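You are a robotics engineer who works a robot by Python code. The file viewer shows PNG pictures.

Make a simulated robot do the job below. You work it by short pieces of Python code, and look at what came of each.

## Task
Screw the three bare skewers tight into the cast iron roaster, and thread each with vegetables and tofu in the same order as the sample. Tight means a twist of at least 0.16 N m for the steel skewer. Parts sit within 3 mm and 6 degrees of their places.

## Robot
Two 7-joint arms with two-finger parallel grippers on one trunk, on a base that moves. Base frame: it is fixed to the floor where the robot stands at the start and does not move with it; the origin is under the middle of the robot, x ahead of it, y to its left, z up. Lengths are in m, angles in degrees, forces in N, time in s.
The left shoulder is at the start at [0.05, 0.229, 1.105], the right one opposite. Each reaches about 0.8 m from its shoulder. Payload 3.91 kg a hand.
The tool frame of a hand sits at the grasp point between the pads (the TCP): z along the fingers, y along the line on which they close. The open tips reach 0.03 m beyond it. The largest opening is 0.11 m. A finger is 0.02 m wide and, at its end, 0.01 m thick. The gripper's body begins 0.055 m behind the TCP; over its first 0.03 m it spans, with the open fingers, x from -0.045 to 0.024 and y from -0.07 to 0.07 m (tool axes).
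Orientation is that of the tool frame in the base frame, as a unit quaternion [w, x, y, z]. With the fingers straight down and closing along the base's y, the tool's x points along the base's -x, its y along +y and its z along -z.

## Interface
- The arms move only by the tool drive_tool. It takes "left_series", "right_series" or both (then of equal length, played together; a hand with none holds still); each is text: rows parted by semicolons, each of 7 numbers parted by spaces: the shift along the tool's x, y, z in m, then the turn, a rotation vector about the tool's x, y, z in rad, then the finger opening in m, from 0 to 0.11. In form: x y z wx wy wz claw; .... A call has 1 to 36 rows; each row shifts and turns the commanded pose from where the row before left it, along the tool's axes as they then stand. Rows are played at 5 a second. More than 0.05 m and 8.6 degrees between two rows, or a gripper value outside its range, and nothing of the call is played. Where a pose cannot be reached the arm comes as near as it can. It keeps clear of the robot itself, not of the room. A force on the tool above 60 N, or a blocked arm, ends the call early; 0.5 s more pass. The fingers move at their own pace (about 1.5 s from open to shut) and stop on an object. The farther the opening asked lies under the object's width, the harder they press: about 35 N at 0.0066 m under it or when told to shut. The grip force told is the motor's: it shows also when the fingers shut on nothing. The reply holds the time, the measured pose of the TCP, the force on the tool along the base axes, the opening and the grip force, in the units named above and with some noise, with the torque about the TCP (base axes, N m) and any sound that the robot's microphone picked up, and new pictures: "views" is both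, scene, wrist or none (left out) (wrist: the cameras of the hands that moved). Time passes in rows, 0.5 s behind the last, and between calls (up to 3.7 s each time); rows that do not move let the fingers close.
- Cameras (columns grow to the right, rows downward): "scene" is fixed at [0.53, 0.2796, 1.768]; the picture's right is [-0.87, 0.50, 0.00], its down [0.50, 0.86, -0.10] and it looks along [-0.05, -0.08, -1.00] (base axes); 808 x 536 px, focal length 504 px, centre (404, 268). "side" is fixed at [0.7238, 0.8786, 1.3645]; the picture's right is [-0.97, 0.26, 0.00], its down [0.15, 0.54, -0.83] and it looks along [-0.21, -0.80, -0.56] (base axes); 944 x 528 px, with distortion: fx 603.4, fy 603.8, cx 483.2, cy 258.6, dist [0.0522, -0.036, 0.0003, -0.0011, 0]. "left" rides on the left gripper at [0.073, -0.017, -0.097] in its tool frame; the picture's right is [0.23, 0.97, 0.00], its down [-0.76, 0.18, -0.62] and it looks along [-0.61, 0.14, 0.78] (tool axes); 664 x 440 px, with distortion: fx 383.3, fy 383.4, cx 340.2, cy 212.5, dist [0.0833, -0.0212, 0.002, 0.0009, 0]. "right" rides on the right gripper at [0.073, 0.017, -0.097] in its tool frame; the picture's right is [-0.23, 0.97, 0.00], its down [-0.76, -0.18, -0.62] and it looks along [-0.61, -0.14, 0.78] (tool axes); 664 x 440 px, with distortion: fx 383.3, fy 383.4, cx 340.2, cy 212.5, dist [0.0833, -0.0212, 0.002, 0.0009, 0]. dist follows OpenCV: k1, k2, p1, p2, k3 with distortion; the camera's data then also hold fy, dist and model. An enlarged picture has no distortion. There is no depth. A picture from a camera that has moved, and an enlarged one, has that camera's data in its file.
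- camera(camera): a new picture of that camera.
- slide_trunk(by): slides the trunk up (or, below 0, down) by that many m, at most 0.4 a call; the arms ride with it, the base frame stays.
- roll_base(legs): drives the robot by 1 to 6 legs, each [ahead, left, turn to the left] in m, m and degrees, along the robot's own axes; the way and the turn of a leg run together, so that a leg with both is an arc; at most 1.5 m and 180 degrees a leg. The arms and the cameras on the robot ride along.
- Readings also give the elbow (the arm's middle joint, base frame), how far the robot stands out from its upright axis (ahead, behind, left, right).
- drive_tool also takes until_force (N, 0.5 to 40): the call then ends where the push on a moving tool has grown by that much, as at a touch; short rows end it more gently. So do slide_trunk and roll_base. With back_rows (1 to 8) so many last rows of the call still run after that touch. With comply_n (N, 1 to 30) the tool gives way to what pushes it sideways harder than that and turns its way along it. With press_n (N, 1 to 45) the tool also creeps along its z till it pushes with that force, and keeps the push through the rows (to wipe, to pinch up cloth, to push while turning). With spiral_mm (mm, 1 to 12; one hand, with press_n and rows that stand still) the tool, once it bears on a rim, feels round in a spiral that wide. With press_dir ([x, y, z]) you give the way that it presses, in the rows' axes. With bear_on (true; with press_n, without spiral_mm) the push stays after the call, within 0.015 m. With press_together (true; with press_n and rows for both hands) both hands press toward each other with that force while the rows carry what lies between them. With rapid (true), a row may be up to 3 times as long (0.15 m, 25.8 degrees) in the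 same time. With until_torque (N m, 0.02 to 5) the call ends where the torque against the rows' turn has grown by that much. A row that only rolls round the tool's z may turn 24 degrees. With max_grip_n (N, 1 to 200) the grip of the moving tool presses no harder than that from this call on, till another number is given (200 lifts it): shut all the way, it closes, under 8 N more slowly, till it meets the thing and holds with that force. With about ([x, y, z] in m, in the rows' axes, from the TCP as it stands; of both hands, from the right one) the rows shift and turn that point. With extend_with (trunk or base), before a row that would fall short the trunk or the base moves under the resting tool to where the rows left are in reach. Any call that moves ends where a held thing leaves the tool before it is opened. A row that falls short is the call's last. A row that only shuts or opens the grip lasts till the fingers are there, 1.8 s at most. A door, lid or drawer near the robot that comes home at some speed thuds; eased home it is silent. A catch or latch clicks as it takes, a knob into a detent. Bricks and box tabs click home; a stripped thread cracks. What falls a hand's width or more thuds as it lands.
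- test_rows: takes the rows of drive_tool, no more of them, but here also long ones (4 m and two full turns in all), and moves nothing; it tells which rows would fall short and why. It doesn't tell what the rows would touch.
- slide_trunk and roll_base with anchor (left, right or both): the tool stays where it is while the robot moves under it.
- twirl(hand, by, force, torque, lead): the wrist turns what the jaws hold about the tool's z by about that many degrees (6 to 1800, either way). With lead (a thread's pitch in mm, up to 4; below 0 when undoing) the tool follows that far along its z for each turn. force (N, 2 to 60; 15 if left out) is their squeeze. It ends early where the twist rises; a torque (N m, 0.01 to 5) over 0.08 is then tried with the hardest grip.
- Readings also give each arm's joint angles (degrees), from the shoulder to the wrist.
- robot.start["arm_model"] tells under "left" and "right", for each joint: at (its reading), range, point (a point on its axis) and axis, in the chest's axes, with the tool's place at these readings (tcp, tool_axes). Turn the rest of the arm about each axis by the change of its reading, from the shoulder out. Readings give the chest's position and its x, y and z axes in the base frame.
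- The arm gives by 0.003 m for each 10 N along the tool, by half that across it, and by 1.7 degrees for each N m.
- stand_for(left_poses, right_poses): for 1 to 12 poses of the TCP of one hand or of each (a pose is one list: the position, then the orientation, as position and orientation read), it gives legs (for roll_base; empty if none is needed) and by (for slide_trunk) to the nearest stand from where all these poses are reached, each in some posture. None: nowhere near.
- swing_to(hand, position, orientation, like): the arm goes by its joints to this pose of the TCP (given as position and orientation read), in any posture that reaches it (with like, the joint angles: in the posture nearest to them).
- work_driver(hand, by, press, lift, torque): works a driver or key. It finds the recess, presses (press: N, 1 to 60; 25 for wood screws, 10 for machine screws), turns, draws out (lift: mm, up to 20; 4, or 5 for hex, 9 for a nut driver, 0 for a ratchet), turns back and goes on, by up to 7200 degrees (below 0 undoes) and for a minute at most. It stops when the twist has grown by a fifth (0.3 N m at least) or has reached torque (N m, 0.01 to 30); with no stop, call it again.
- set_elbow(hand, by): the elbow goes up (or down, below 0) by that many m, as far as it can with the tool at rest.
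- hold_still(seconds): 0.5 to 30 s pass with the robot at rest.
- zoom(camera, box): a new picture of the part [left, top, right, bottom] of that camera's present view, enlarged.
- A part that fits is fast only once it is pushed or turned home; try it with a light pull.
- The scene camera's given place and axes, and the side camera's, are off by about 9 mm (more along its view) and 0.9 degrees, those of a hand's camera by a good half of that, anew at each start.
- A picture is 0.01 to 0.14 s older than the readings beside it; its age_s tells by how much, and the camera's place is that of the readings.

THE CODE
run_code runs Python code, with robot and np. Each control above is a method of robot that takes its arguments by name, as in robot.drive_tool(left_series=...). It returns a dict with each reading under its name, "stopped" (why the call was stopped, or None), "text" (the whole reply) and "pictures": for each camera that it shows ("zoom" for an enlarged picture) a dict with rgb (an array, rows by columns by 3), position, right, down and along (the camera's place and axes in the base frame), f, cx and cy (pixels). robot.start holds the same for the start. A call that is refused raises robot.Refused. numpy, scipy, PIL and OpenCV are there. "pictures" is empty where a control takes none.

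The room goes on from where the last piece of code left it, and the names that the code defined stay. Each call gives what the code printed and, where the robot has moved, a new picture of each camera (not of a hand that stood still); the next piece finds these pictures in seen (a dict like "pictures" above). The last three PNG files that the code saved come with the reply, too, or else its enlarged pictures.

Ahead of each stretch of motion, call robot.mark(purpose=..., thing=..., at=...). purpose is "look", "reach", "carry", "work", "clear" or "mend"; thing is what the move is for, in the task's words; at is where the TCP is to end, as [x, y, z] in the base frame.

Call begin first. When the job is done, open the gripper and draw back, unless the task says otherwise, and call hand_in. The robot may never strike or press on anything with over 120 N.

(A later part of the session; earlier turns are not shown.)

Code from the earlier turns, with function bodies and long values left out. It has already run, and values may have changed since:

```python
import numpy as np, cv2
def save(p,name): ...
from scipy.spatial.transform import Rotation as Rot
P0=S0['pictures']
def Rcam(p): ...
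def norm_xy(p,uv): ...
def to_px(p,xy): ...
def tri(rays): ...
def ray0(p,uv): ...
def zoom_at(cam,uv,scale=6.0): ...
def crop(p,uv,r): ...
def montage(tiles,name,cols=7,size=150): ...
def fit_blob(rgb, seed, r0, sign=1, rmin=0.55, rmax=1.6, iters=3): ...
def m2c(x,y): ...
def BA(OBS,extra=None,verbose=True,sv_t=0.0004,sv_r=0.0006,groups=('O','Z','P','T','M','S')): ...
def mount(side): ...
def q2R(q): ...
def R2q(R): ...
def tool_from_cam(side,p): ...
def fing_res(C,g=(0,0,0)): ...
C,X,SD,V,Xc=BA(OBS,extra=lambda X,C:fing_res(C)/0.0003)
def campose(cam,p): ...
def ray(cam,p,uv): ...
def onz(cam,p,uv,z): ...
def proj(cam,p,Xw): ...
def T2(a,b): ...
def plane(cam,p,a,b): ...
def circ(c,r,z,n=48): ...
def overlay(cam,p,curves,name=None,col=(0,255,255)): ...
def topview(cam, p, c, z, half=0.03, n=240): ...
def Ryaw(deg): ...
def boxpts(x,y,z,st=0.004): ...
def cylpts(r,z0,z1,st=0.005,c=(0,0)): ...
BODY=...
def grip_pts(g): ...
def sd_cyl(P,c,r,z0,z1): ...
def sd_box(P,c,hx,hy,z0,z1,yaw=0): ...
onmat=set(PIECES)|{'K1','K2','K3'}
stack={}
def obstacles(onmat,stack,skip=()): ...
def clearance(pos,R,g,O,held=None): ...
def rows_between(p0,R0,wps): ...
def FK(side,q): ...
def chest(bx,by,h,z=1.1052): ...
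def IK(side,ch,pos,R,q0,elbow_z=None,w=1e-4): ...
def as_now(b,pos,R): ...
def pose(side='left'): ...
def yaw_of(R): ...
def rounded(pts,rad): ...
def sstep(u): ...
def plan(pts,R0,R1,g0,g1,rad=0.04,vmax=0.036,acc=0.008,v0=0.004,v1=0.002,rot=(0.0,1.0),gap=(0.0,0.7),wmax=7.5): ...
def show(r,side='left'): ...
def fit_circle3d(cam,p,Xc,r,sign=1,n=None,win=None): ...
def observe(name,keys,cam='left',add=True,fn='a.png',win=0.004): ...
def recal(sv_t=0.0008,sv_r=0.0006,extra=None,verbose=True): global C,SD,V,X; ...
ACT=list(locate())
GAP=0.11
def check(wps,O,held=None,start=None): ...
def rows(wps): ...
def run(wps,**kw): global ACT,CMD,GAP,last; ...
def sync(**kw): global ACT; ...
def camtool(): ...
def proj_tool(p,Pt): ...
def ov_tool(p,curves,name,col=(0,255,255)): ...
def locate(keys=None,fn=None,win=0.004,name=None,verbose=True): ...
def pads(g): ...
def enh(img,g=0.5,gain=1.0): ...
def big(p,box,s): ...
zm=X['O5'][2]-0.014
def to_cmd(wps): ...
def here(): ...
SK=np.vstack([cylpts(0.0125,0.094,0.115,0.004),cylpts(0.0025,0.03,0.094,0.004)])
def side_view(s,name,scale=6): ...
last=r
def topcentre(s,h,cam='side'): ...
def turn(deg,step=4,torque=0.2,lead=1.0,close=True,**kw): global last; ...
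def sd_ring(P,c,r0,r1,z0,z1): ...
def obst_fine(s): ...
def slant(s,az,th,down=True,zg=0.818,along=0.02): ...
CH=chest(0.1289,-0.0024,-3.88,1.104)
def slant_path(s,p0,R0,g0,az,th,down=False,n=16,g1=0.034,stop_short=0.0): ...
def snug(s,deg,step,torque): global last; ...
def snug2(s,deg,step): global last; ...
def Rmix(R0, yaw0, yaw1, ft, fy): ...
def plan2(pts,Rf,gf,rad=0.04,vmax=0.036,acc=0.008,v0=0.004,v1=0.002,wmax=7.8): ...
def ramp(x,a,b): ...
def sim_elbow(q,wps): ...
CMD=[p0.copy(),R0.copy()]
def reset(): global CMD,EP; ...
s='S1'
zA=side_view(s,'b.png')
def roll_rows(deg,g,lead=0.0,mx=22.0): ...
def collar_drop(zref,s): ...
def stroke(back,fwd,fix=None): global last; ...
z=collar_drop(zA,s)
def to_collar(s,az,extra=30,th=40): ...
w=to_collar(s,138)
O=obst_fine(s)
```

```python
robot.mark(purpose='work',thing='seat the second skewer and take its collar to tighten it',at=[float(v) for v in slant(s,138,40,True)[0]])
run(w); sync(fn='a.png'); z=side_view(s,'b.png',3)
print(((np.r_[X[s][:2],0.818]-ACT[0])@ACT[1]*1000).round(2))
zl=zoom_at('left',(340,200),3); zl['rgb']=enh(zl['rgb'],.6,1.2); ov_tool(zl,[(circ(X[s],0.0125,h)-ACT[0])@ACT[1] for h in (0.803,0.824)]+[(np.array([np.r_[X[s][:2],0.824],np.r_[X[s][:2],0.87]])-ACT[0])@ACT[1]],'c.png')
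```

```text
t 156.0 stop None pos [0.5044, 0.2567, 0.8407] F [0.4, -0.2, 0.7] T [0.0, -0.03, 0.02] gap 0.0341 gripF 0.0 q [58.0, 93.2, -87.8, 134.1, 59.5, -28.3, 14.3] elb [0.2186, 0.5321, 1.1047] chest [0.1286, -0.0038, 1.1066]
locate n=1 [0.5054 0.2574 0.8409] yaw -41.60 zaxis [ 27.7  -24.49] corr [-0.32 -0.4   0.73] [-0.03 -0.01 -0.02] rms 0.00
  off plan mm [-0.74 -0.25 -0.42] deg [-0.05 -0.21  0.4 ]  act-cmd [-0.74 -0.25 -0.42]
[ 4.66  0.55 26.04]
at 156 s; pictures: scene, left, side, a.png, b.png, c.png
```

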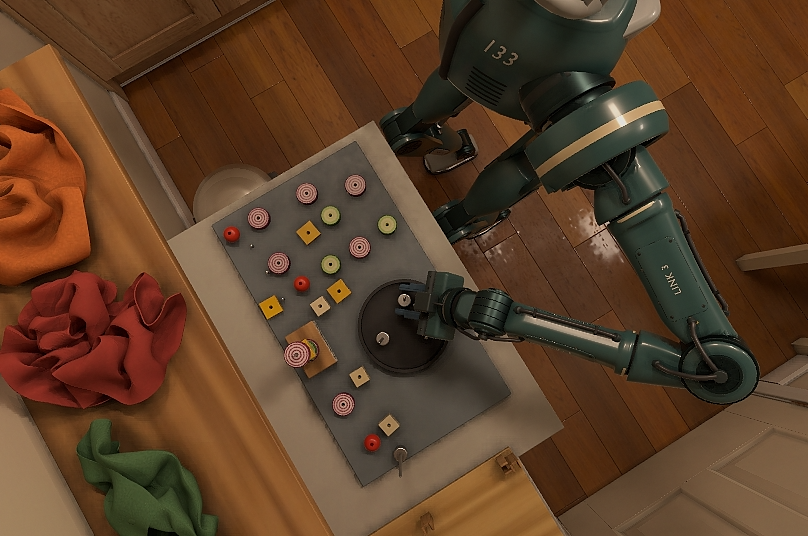

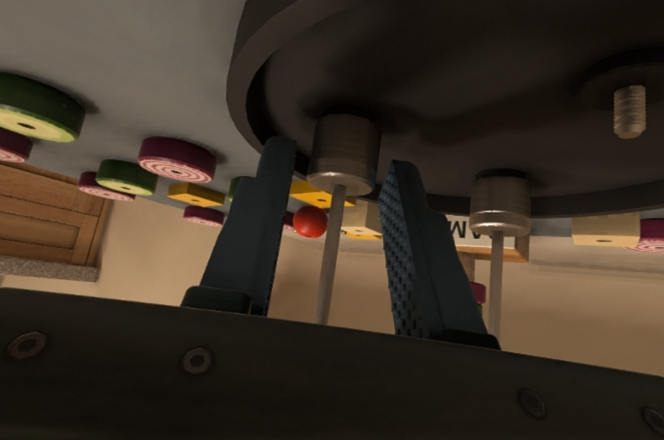

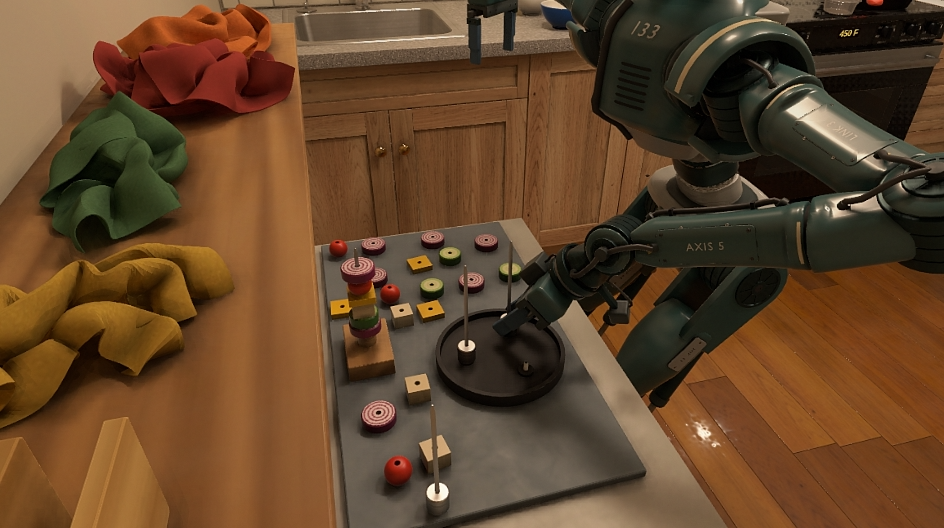

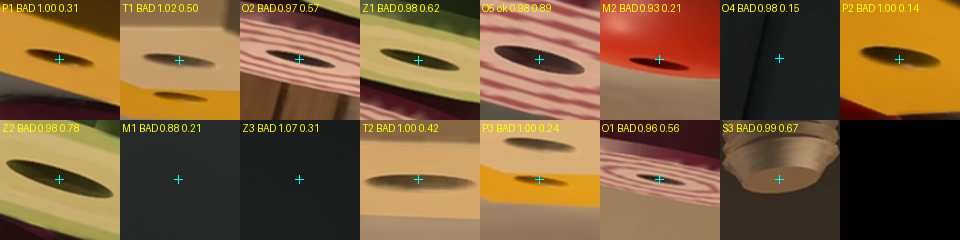

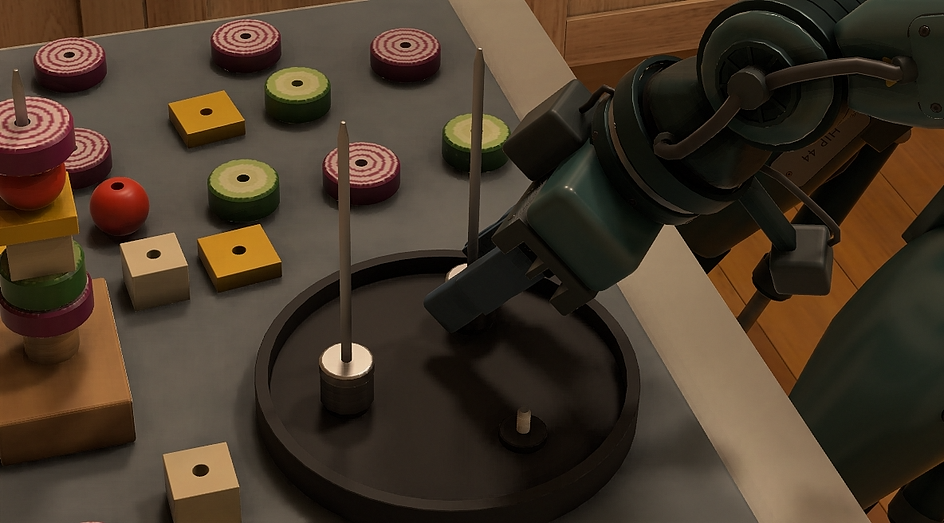

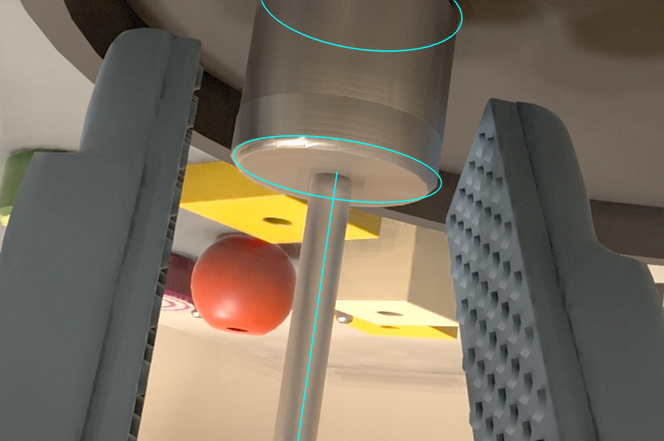

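```python
reset(); p0,R0=ACT; p1=np.r_[X[s][:2],0.818]-0.02*R0[:,2]-0.00015*R0[:,1]
w=[(p0+(p1-p0)*t,R0,0.034-0.004*t) for t in (0.4,0.8,1)]+[(p1,R0,0.0)]
run(w)
if np.linalg.norm(last['left_contact_force'])<6:
    robot.mark(purpose='work',thing='screw the second skewer tight',at=[float(v) for v in p1])
    r=snug(s,27,1.0,0.22)
sync(fn='a.png'); z=side_view(s,'b.png',4)
```

```text
t 157.5 stop None pos [0.5063, 0.2567, 0.8324] F [-1.1, -1.1, 0.8] T [0.02, 0.04, -0.01] gap 0.0236 gripF 34.6 q [57.2, 92.4, -88.5, 133.1, 57.9, -27.3, 15.2] elb [0.2229, 0.5336, 1.1029] chest [0.1285, -0.0039, 1.1066]
t 162.9 stop stopped in row 15 (left hand): the torque grew by the amount asked; the commanded pose is now the measured one pos [0.5084, 0.2587, 0.8314] F [-1.2, 0.4, -1.4] T [0.0, 0.02, -0.15] gap 0.0234 gripF 35.2 q [57.1, 91.7, -85.9, 127.2, 89.0, -28.3, -24.0] elb [0.2258, 0.5321, 1.1013] chest [0.1286, -0.0037, 1.1066]
axis torque -0.141
locate n=0 [0.5085 0.2591 0.833 ] yaw -55.08 zaxis [ 21.1  -30.29] corr [0. 0. 0.] [0. 0. 0.] rms 0.00
  off plan mm [ 2.62  1.63 -0.23] deg [ -0.04   0.17 -13.48]  act-cmd [ 2.62  1.63 -0.23]
at 163 s; pictures: scene, left, side, a.png, b.png
```

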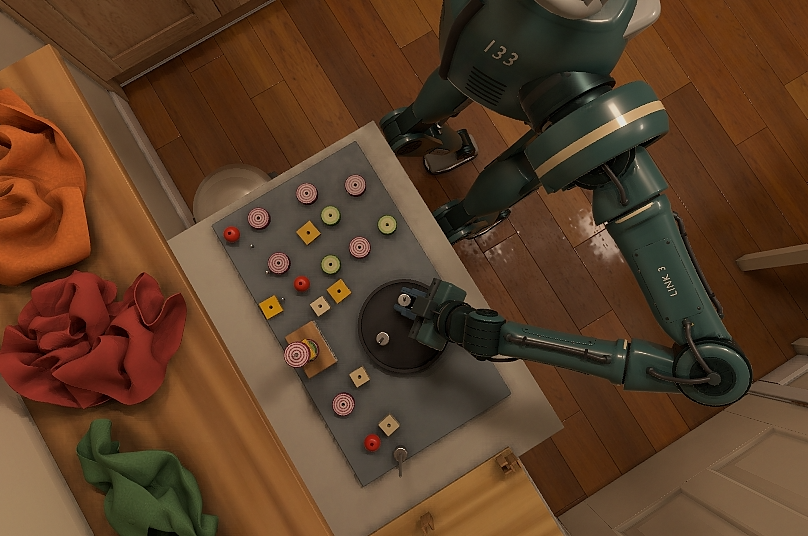

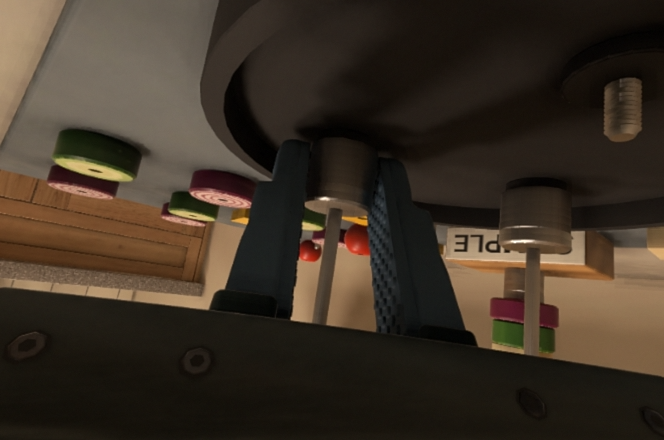

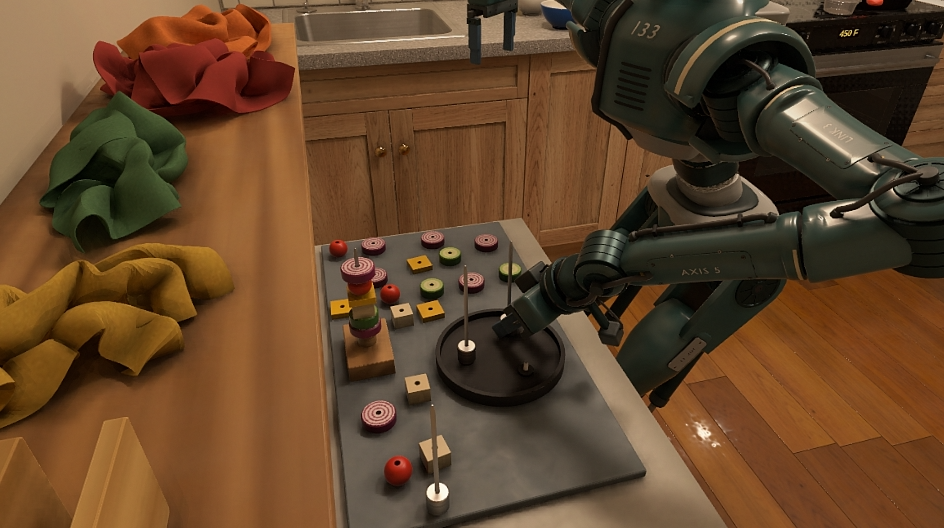

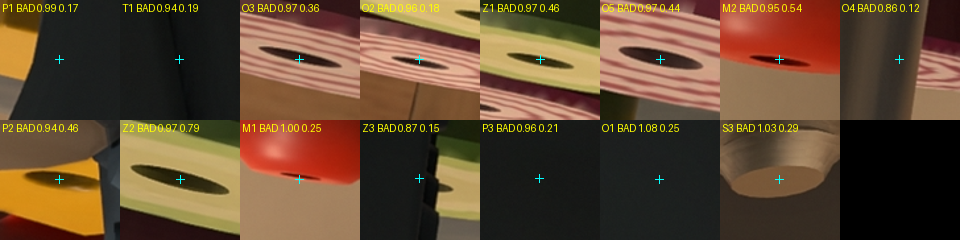

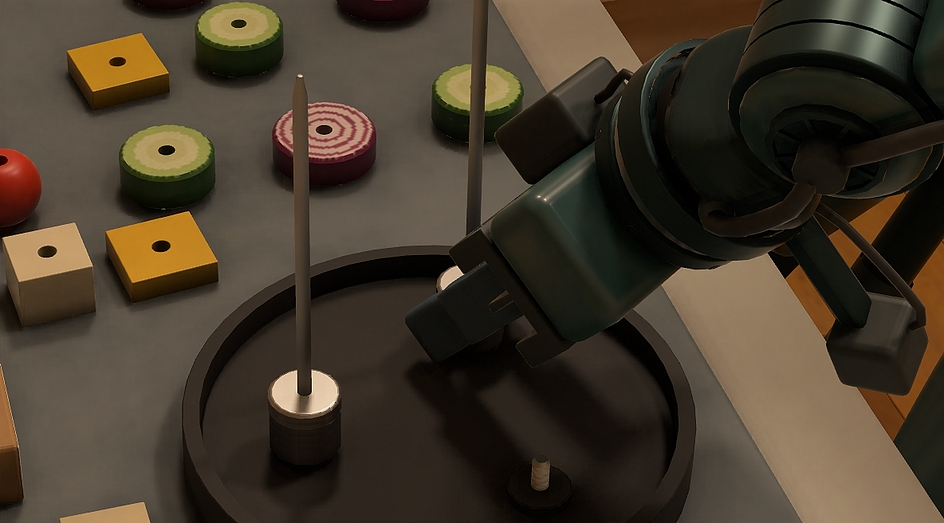

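```python
pA,RA=ACT[0].copy(),ACT[1].copy()
r=snug2(s,5,1.0)
Rz5=Rot.from_euler('z',-5,degrees=True).as_matrix(); G=np.r_[X[s][:2],0.818]
R0=Rz5@RA; p0=G-0.02*R0[:,2]; CMD=[p0.copy(),R0.copy()]; EP=np.zeros(3); print(p0,pose()[0])
y0=yaw_of(R0); k='K3'; u=-R0[:,2]*[1,1,0]; u/=np.linalg.norm(u)
pts=[p0,p0+u*0.022+[0,0,0.05],p0+u*0.07+[0,0,0.17],np.r_[X[k][:2],1.003],np.r_[X[k][:2],X[k][2]-0.012]]
w=[(p0,R0,0.034)]+plan2(pts,lambda x,L:Rmix(R0,y0,0,ramp(x,0.03,0.21),ramp(x,0.15,L-0.05)),lambda x,L:0.034-0.004*ramp(x,0.15,L-0.05),rad=[0.05,0.05,0.03],vmax=0.034)
O=obst_fine('S1'); print(len(w),check(w,O)); print(robot.test_rows(left_series=rows(w))['text'])
for (q,e),(p,R,g) in list(zip(sim_elbow(last['left_joint angles'],w),w))[::2]: print(p.round(3),q.round(0),e.round(2),[(round(d,3),k) for d,k in clearance(p,R,g,O)[:3]],round(sd_cyl(BODY@R.T+p,*O[s][1]).min(),3))
```

```text
t 164.1 stop None pos [0.5077, 0.2602, 0.8329] F [-1.1, -1.8, 0.2] T [0.0, 0.0, 0.28] gap 0.0234 gripF 35.8 q [57.3, 91.1, -85.4, 125.2, 96.4, -30.3, -33.8] elb [0.2282, 0.5313, 1.0986] chest [0.1285, -0.0039, 1.1066]
axis torque 0.307
[0.5092367  0.26020536 0.833297  ] [0.50887171 0.25974778 0.83405244]
21 [(0.0045, 'collar', 0), (0.0052, 'rim', 0), (0.0067, 'floor', 0), (0.0125, 'K3', 16)]
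every row is in reach
[0.509 0.26  0.833] [ 58.  91. -85. 125.  98. -31. -36.] [0.23 0.53 1.1 ] [(0.004, 'rim'), (0.004, 'floor'), (0.004, 'collar')] 0.01
[0.505 0.268 0.854] [ 59.  94. -83. 127. 102. -34. -38.] [0.21 0.53 1.11] [(0.007, 'collar'), (0.014, 'S1'), (0.016, 'rim')] 0.019
[0.494 0.286 0.903] [ 64.  98. -75. 130. 102. -51. -30.] [0.2  0.53 1.12] [(0.022, 'S1'), (0.051, 'S2'), (0.055, 'collar')] 0.036
[0.484 0.304 0.955] [ 71.  93. -65. 130. 101. -79. -19.] [0.22 0.53 1.11] [(0.046, 'S1'), (0.069, 'S2'), (0.109, 'S3')] 0.075
[0.491 0.332 0.997] [  78.   85.  -60.  123.  100. -102.  -11.] [0.26 0.53 1.1 ] [(0.069, 'S1'), (0.082, 'S2'), (0.153, 'S3')] 0.108
[0.536 0.374 1.003] [  79.   79.  -61.  110.   94. -108.   -7.] [0.29 0.52 1.1 ] [(0.084, 'S2'), (0.098, 'S1'), (0.147, 'K3')] 0.118
[0.58  0.412 1.003] [  80.   75.  -62.   96.   89. -109.   -2.] [0.31 0.51 1.1 ] [(0.091, 'K3'), (0.095, 'S2'), (0.118, 'shelf')] 0.146
[0.626 0.452 1.003] [  83.   68.  -63.   79.   83. -109.    1.] [0.34 0.49 1.1 ] [(0.041, 'K3'), (0.074, 'shelf'), (0.141, 'S2')] 0.186
[0.663 0.484 0.992] [  85.   62.  -64.   62.   78. -107.    1.] [0.37 0.48 1.1 ] [(0.023, 'K3'), (0.037, 'shelf'), (0.146, 'M3')] 0.223
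[0.667 0.487 0.948] [  79.   62.  -65.   62.   78. -101.    2.] [0.37 0.48 1.08] [(0.013, 'K3'), (0.034, 'shelf'), (0.102, 'M3')] 0.214
[0.667 0.487 0.929] [ 77.  62. -66.  63.  79. -99.   2.] [0.37 0.48 1.08] [(0.013, 'K3'), (0.034, 'shelf'), (0.084, 'M3')] 0.21
at 164 s; pictures: scene, left, side
```

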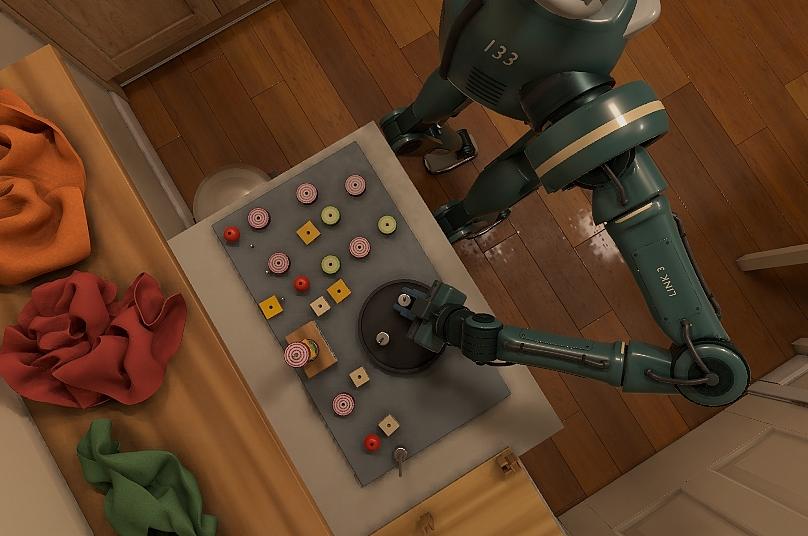

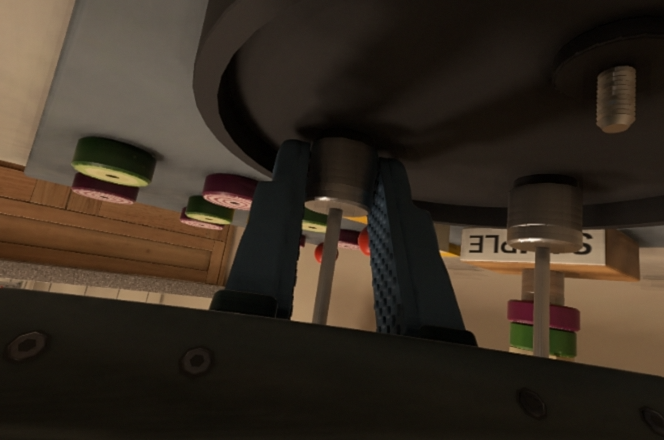

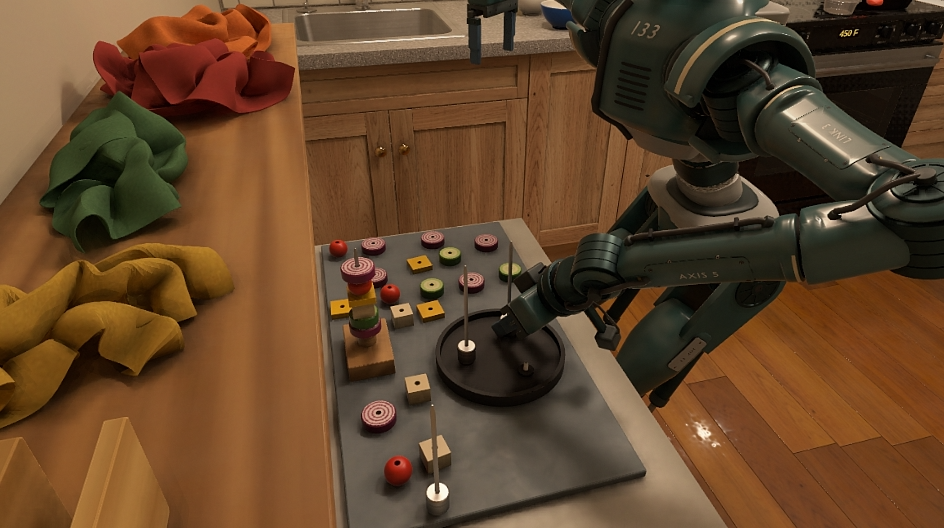

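```python
robot.mark(purpose='reach',thing='third bare skewer',at=[float(X[k][0]),float(X[k][1]),0.906])
run(w); sync(fn='a.png')
kt=(X[k]-ACT[0])@ACT[1]; kb=(np.r_[X[k][:2],zm+0.021]-ACT[0])@ACT[1]; print(kt,kb)
z=zoom_at('left',(338,170),2.2); ov_tool(z,[(circ(X[k],0.012,zm+0.021)-ACT[0])@ACT[1],[kt,kb]],'b.png')
```

```text
t 168.9 stop None pos [0.6644, 0.4864, 0.9282] F [0.1, 0.2, 0.1] T [0.03, 0.0, -0.04] gap 0.03 gripF 0.0 q [73.6, 62.2, -60.6, 63.5, 76.4, -99.7, 2.3] elb [0.3683, 0.4788, 1.0718] chest [0.1284, -0.0034, 1.1077]
locate n=3 [0.6652 0.487  0.9286] yaw 0.31 zaxis [-0.02  0.15] corr [-0.35  0.3   0.31] [-0.01  0.01 -0.01] rms 0.01
  off plan mm [-1.48  0.08 -0.23] deg [0.15 0.02 0.31]  act-cmd [-1.48  0.08 -0.23]
[-1.47589511e-03 -5.19242279e-05 -1.22329358e-02] [-0.00151084 -0.00038396  0.11669921]
at 169 s; pictures: scene, left, side, a.png, b.png
```

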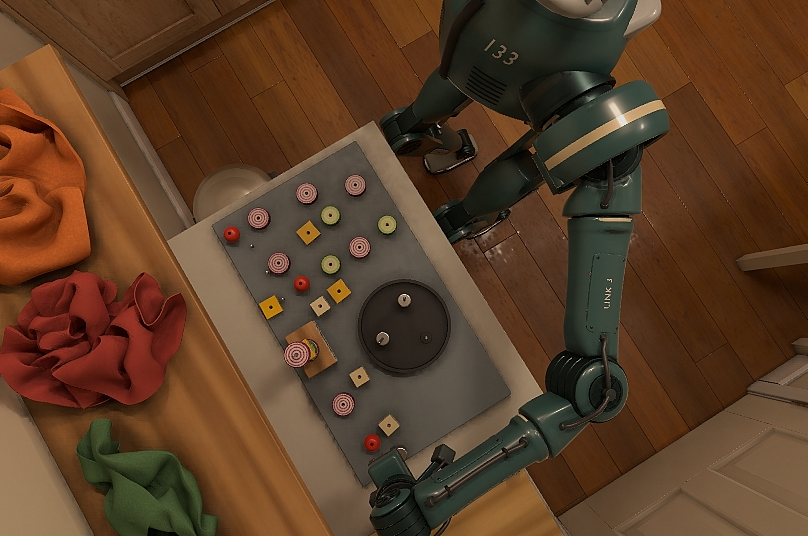

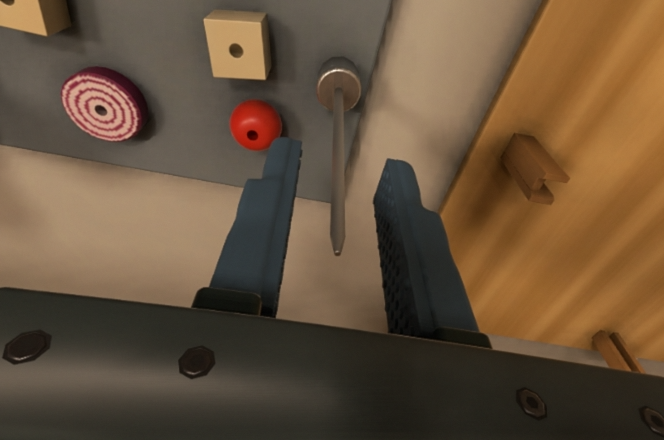

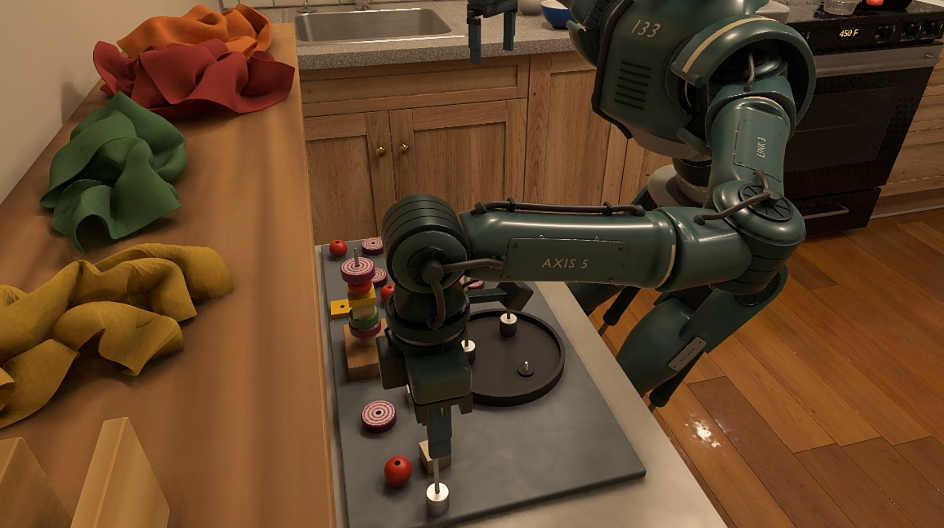

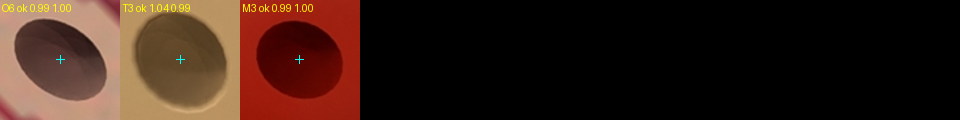

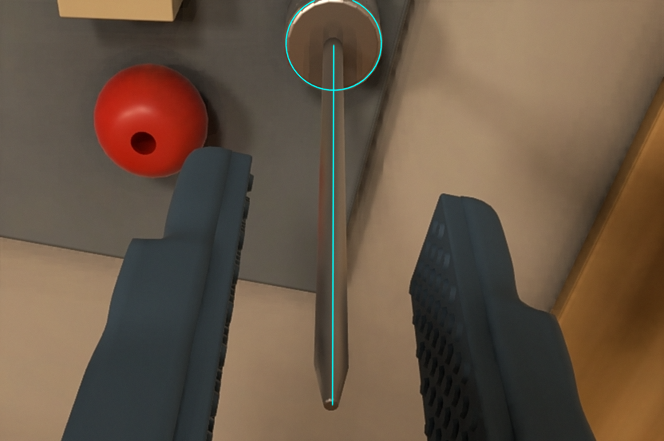

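```python
for cam in('scene','side'):
    z=zoom_at(cam,proj(cam,P0[cam],X['S3'])[0],6); q,i=fit_circle3d(cam,z,X['S3'],0.002,-1,win=0.001); print(cam,((onz(cam,z,q,X['S3'][2])-X['S3'])*1000).round(2),i)
ACT[0]=ACT[0]+[0.0003,0,0]; reset(); tgt=np.r_[X[k][:2],X[k][2]-0.035]
w=plan([ACT[0],tgt],ACT[1],Ryaw(0),GAP,0.016,vmax=0.010,gap=(0,1)); w.append((w[-1][0],w[-1][1],0.0))
run(w); onmat.discard(k); sync(fn='a.png')
rb=((np.r_[X[k][:2],zm]-ACT[0])@ACT[1]); print('rod in tool',((X[k]-ACT[0])@ACT[1]*1000).round(2),(rb*1000).round(2)); LB=rb[2]
z=zoom_at('left',(338,110),5); ov_tool(z,[circ([0,0],0.012,0.094),[(0,0,0.03),(0,0,0.094)]],'b.png')
s='S3'; p0,R0=here(); tgt=np.r_[X[s][:2],X[s][2]+0.004+LB]
w=plan2([p0,p0+[0,0,0.052],tgt+[0,0,0.022],tgt],lambda x,L:Ryaw(60*ramp(x,0.03,L-0.02)),lambda x,L:0,rad=[0.02,0.018],vmax=0.032,acc=0.006)
print(len(w),check(w[1:],obstacles(onmat,stack),held=SK),robot.test_rows(left_series=rows(w))['text'])
```

```text
scene [-0.19 -0.23  0.  ] {'k': np.float64(0.980119096379419), 'inl': np.float64(1.0), 'score': np.float32(0.30000004)}
side [-0.24 -0.31  0.  ] {'k': np.float64(0.9903441821286815), 'inl': np.float64(1.0), 'score': np.float32(0.30000004)}
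t 170.4 stop None pos [0.6655, 0.4862, 0.9053] F [-0.4, 0.1, 0.0] T [-0.01, -0.06, 0.01] gap 0.0042 gripF 35.2 q [72.6, 62.7, -63.6, 63.5, 78.2, -95.7, 2.0] elb [0.3649, 0.4787, 1.067] chest [0.1301, -0.0011, 1.1063]
locate n=3 [0.6664 0.4868 0.9055] yaw -0.20 zaxis [ 0.38 -0.1 ] corr [-0.08 -1.46 -0.27] [-0.04  0.02  0.  ] rms 0.01
  off plan mm [-0.28 -0.06 -0.37] deg [-0.1  -0.38 -0.2 ]  act-cmd [-0.28 -0.06 -0.37]
rod in tool [ -0.52   0.   -35.37] [  0.48   0.27 114.56]
15 [(0.0036, 'S3', 12), (0.0075, 'roaster', 12), (0.0273, 'T3', 0), (0.0286, 'M3', 0)] every row is in reach
at 170 s; pictures: scene, left, side, a.png, b.png
```

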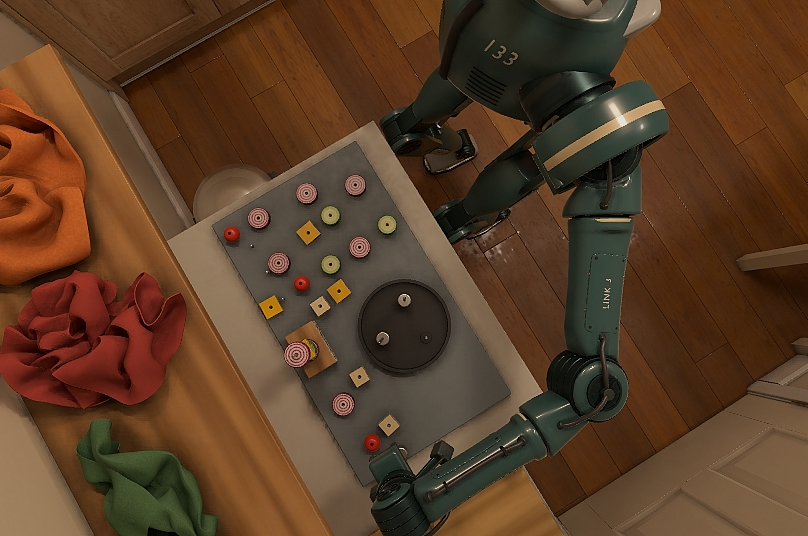

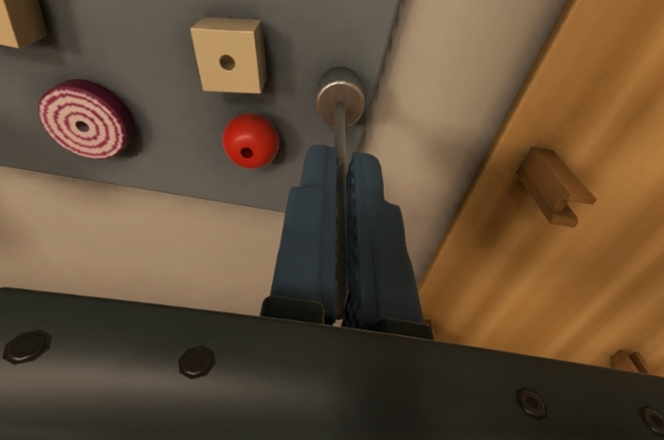

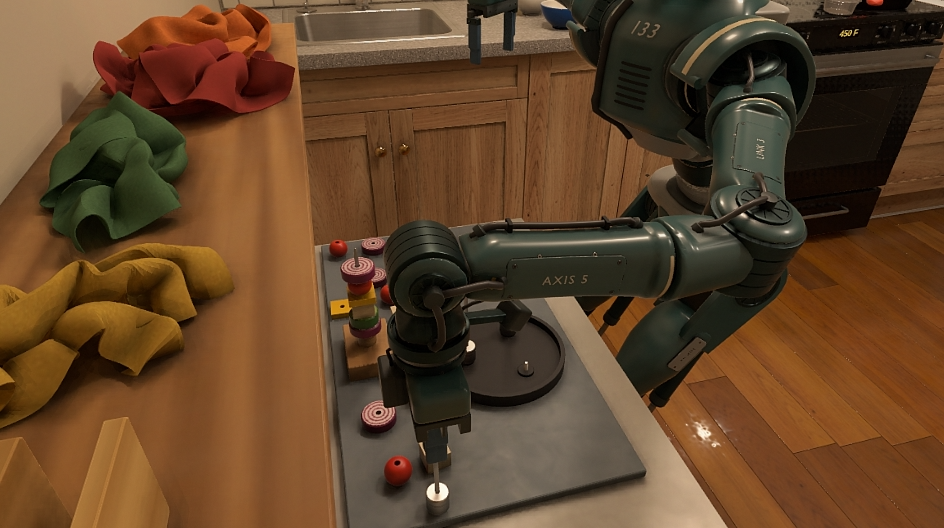

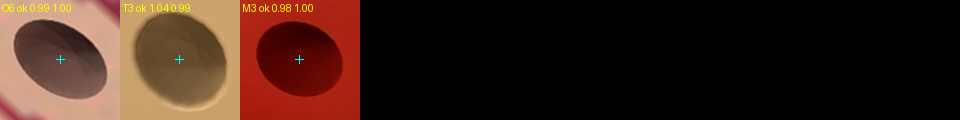

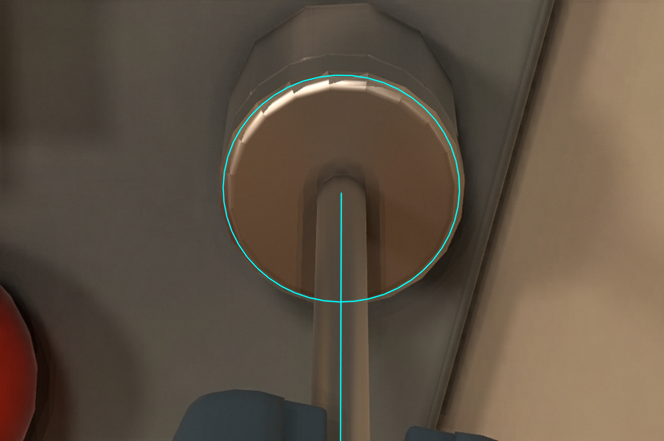

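```python
for q in('S1','S2','S3'): X[q]=X[q]+[-0.0002,-0.00025,0]
RC=(X['S1']+X['S2']+X['S3'])/3
tgt=np.r_[X[s][:2],X[s][2]+0.004+LB]
w=plan2([p0,p0+[0,0,0.052],tgt+[0,0,0.022],tgt],lambda x,L:Ryaw(60*ramp(x,0.03,L-0.02)),lambda x,L:0,rad=[0.02,0.018],vmax=0.032,acc=0.006)
robot.mark(purpose='carry',thing='third skewer onto its stud in the roaster',at=[float(v) for v in tgt-[0,0,0.013]])
run(w); sync(fn='a.png')
z=side_view(s,'b.png')
z=zoom_at('left',(338,100),5); ov_tool(z,[circ([0,0],0.012,0.094),[(0,0,0.03),(0,0,0.094)],(circ(X[s],0.011,X[s][2]-0.012)-ACT[0])@ACT[1]],'c.png')
print('stud in tool',((X[s]-ACT[0])@ACT[1]*1000).round(2))
```

```text
t 173.7 stop None pos [0.5154, 0.3284, 0.9336] F [0.5, -0.8, -0.3] T [0.02, 0.03, 0.01] gap 0.0041 gripF 34.7 q [63.8, 79.5, -58.0, 120.2, 89.1, -97.6, 103.5] elb [0.2855, 0.5187, 1.085] chest [0.1302, -0.001, 1.1063]
locate n=4 [0.5158 0.3298 0.9347] yaw 60.26 zaxis [ 0.07 -0.11] corr [ 0.97 -0.74  0.64] [-0.07 -0.    0.02] rms 0.03
  off plan mm [-0.63 -0.3   1.22] deg [-0.11 -0.06  0.26]  act-cmd [-0.63 -0.3   1.22]
stud in tool [ -0.71  -0.17 119.77]
at 174 s; pictures: scene, left, side, a.png, b.png, c.png
```

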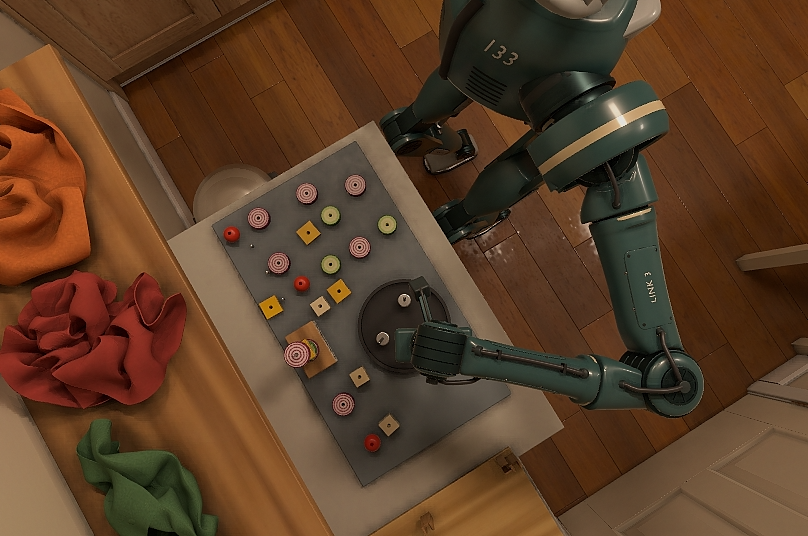

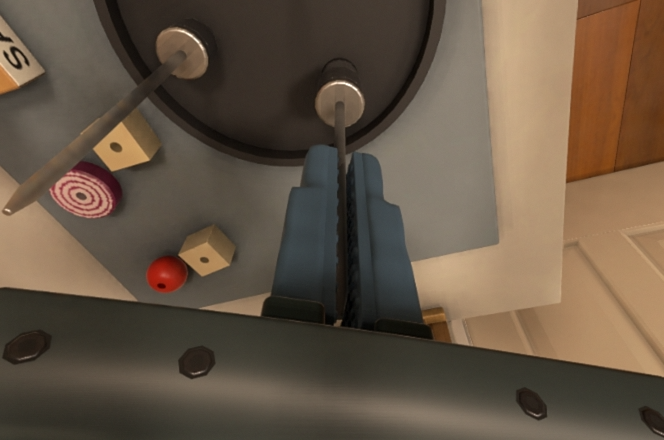

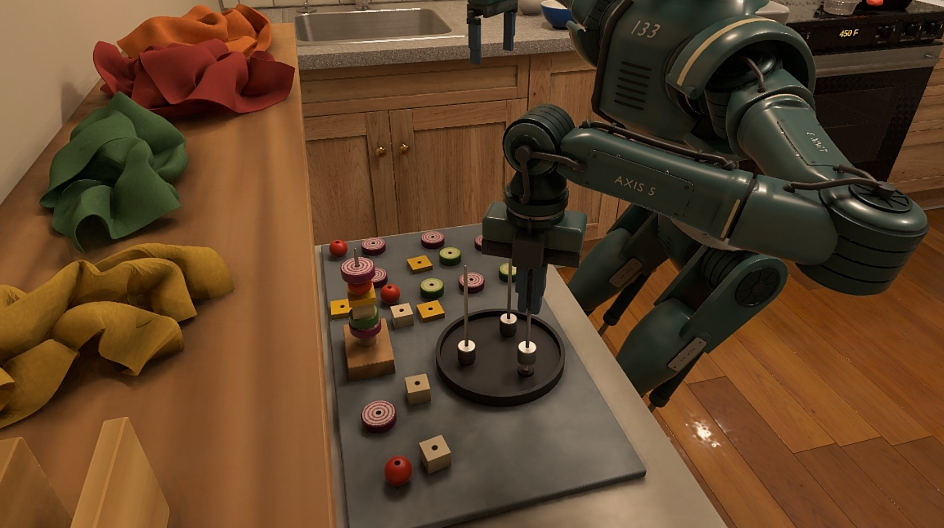

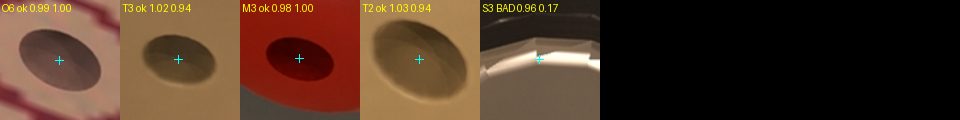

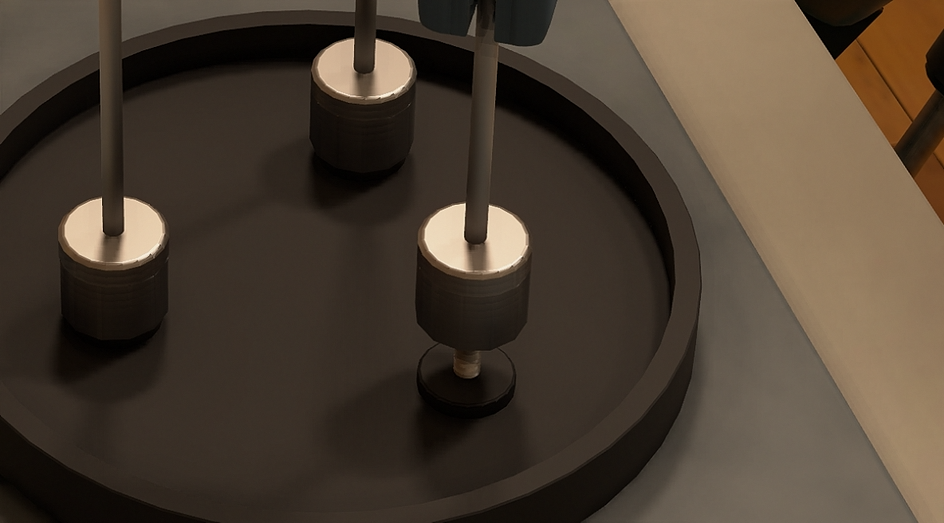

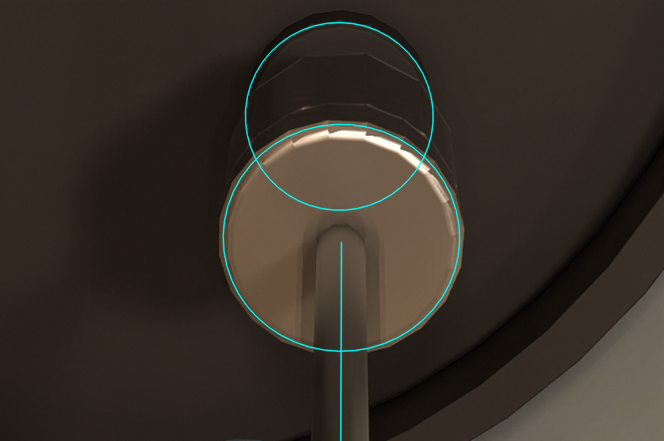

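```python
EP=np.array([-0.00042,-0.0004,0.0007])
p0,R0=here(); xy=X[s][:2]
w=[(np.r_[xy,p0[2]-dz],Ryaw(60),0.0) for dz in (0.002,0.005,0.008,0.0105,0.012,0.013,0.014,0.015,0.016)]
run(w,until_force=3); sync(fn='a.png'); zA=side_view(s,'b.png'); gap_=ACT[0][2]-LB-(X[s][2]-0.012); print('collar bottom over boss',gap_); print([l for l in last['text'].split('\n') if 'allow' in l])
if 0.002<gap_<0.004:
    robot.mark(purpose='work',thing='screw the third skewer tight',at=[float(X[s][0]),float(X[s][1]),0.917])
    stroke(0,255); z=collar_drop(zA,s); save(z,'c.png')
```

```text
t 175.6 stop stopped in row 7 (left hand): the force on the tool changed by as much as was asked; the commanded pose now lies on the row's line, as far along as the tool got pos [0.5151, 0.3302, 0.9211] F [0.3, -0.9, -3.1] T [0.07, 0.0, 0.02] gap 0.0041 gripF 35.1 q [62.1, 79.6, -58.9, 120.2, 87.7, -95.5, 103.2] elb [0.2835, 0.5178, 1.0807] chest [0.1303, -0.001, 1.1062]
locate n=4 [0.5161 0.3302 0.9206] yaw 60.19 zaxis [ 0.03 -0.  ] corr [-0.2  -0.5  -0.17] [-0.07  0.04  0.  ] rms 0.02
  off plan mm [-0.27 -0.61 -0.27] deg [-0.07  0.04  0.  ]  act-cmd [-0.27 -0.61 -0.27]
collar bottom over boss 0.0031341224139269652
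["left joints allow a turn about the tool's z of: [270.0, -70.0]"]
t 178.6 stop None pos [0.5161, 0.3304, 0.9203] F [-1.1, -1.9, -0.4] T [-0.08, 0.06, 0.03] gap 0.0041 gripF 35.0 q [58.0, 79.1, -54.9, 120.0, 86.8, -95.9, -152.2] elb [0.2842, 0.5179, 1.0794] chest [0.1294, -0.0023, 1.1108]
collar dropped 0.72 mm, side shift 0 px, match 0.94
at 179 s; pictures: scene, left, side, a.png, b.png, c.png
```

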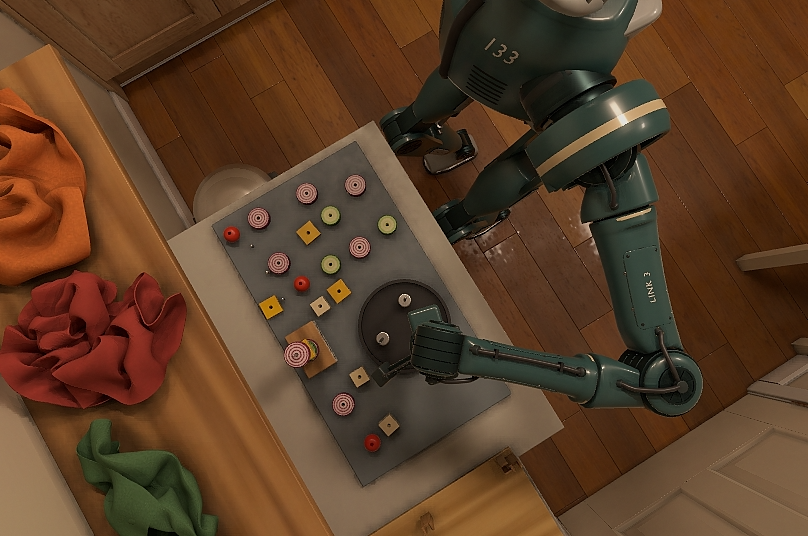

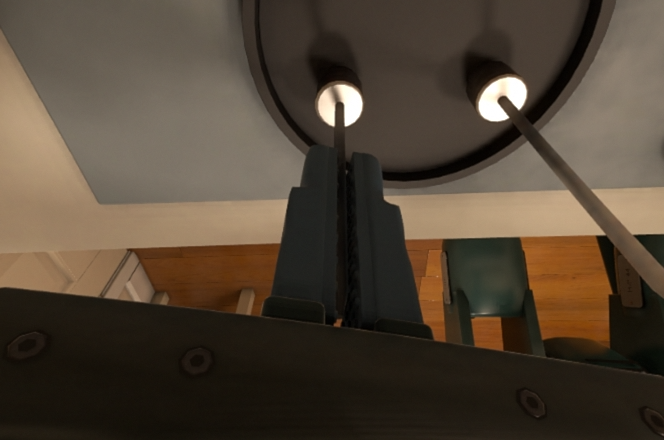

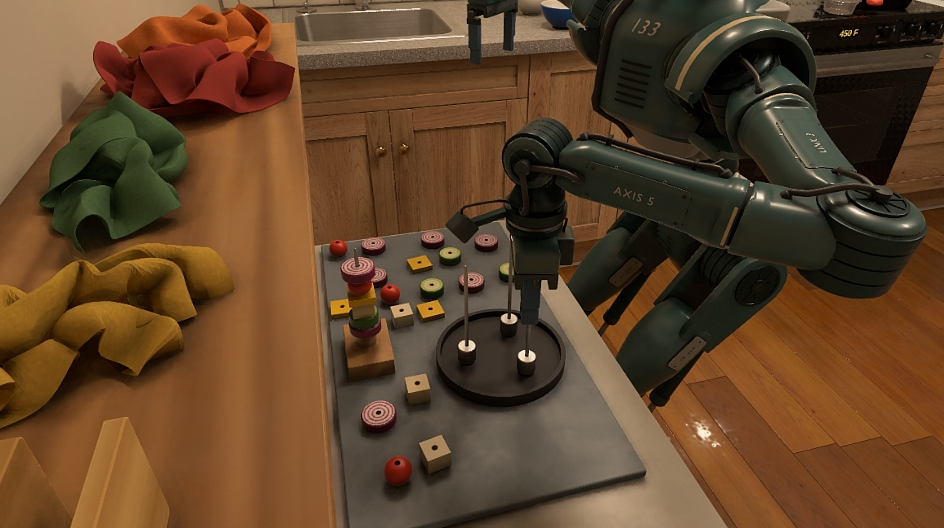

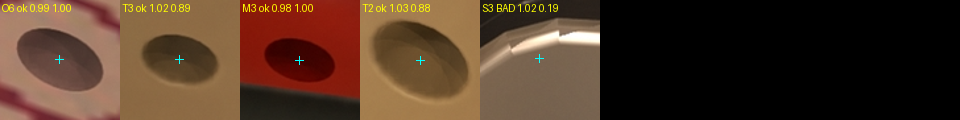

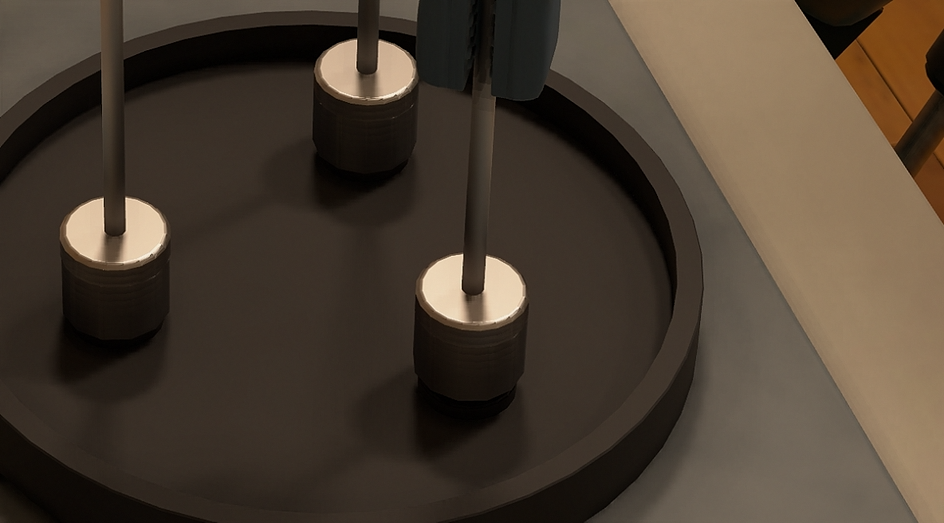

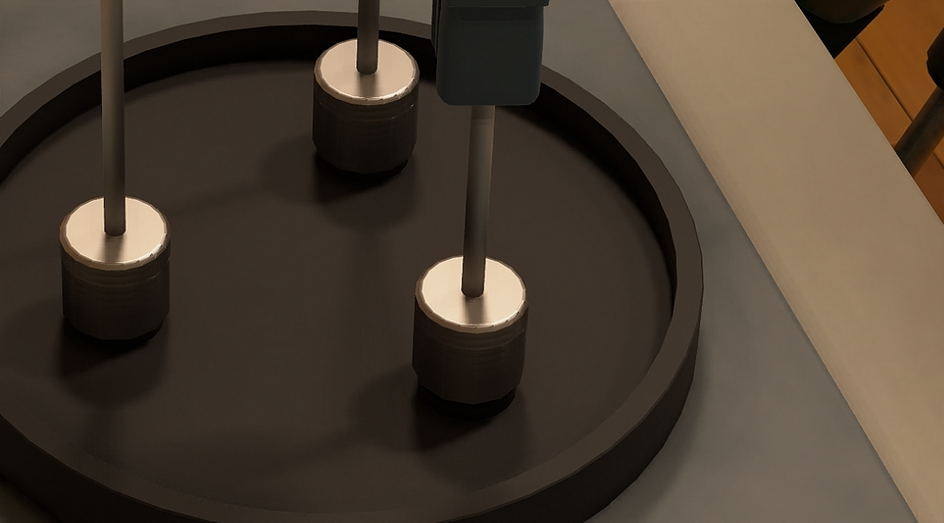

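```python
stroke(305,305); z=collar_drop(zA,s)
stroke(305,305); z=collar_drop(zA,s)
stroke(305,250); z=collar_drop(zA,s); save(z,'b.png'); stack[s]=[]; sync(fn='a.png')
zz=zoom_at('side',(488,252),6); save(zz,'c.png')
print([proj('side',zz,X[q]+[0,0,0.138]).round(1) for q in('S1','S2')])
```

```text
t 186.1 stop None pos [0.515, 0.3311, 0.9183] F [-2.3, -2.9, 0.1] T [0.01, -0.02, 0.02] gap 0.0042 gripF 34.5 q [57.9, 79.3, -55.0, 120.2, 86.8, -95.6, -152.5] elb [0.2833, 0.521, 1.0791] chest [0.1293, -0.0023, 1.1103]
collar dropped 1.59 mm, side shift -1 px, match 0.94
t 193.5 stop None pos [0.5158, 0.3304, 0.9184] F [-1.8, -2.0, 1.9] T [-0.01, 0.02, -0.03] gap 0.0041 gripF 34.7 q [60.0, 79.6, -57.4, 120.2, 87.0, -95.1, -152.4] elb [0.2856, 0.5184, 1.0822] chest [0.1293, -0.003, 1.108]
collar dropped 2.42 mm, side shift -1 px, match 0.95
t 200.8 stop None pos [0.5172, 0.3302, 0.9164] F [-1.3, -0.7, 2.5] T [-0.02, 0.07, 0.04] gap 0.0042 gripF 34.8 q [57.3, 79.2, -54.8, 120.0, 86.6, -95.5, -97.6] elb [0.2818, 0.5191, 1.0792] chest [0.1296, -0.0021, 1.1095]
collar dropped 2.97 mm, side shift -1 px, match 0.95
locate n=5 [0.5169 0.3311 0.9171] yaw -139.85 zaxis [-0.07 -0.13] corr [-0.17 -1.02 -0.57] [0.07 0.02 0.46] rms 0.02
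  off plan mm [ 0.8   0.88 -3.52] deg [2.0000e-02 2.0000e-01 1.5997e+02]  act-cmd [ 0.54  0.27 -3.79]
[array([[609.8, 195.7]]), array([[336.5, 342.5]])]
at 201 s; pictures: scene, left, side, b.png, a.png, c.png
```

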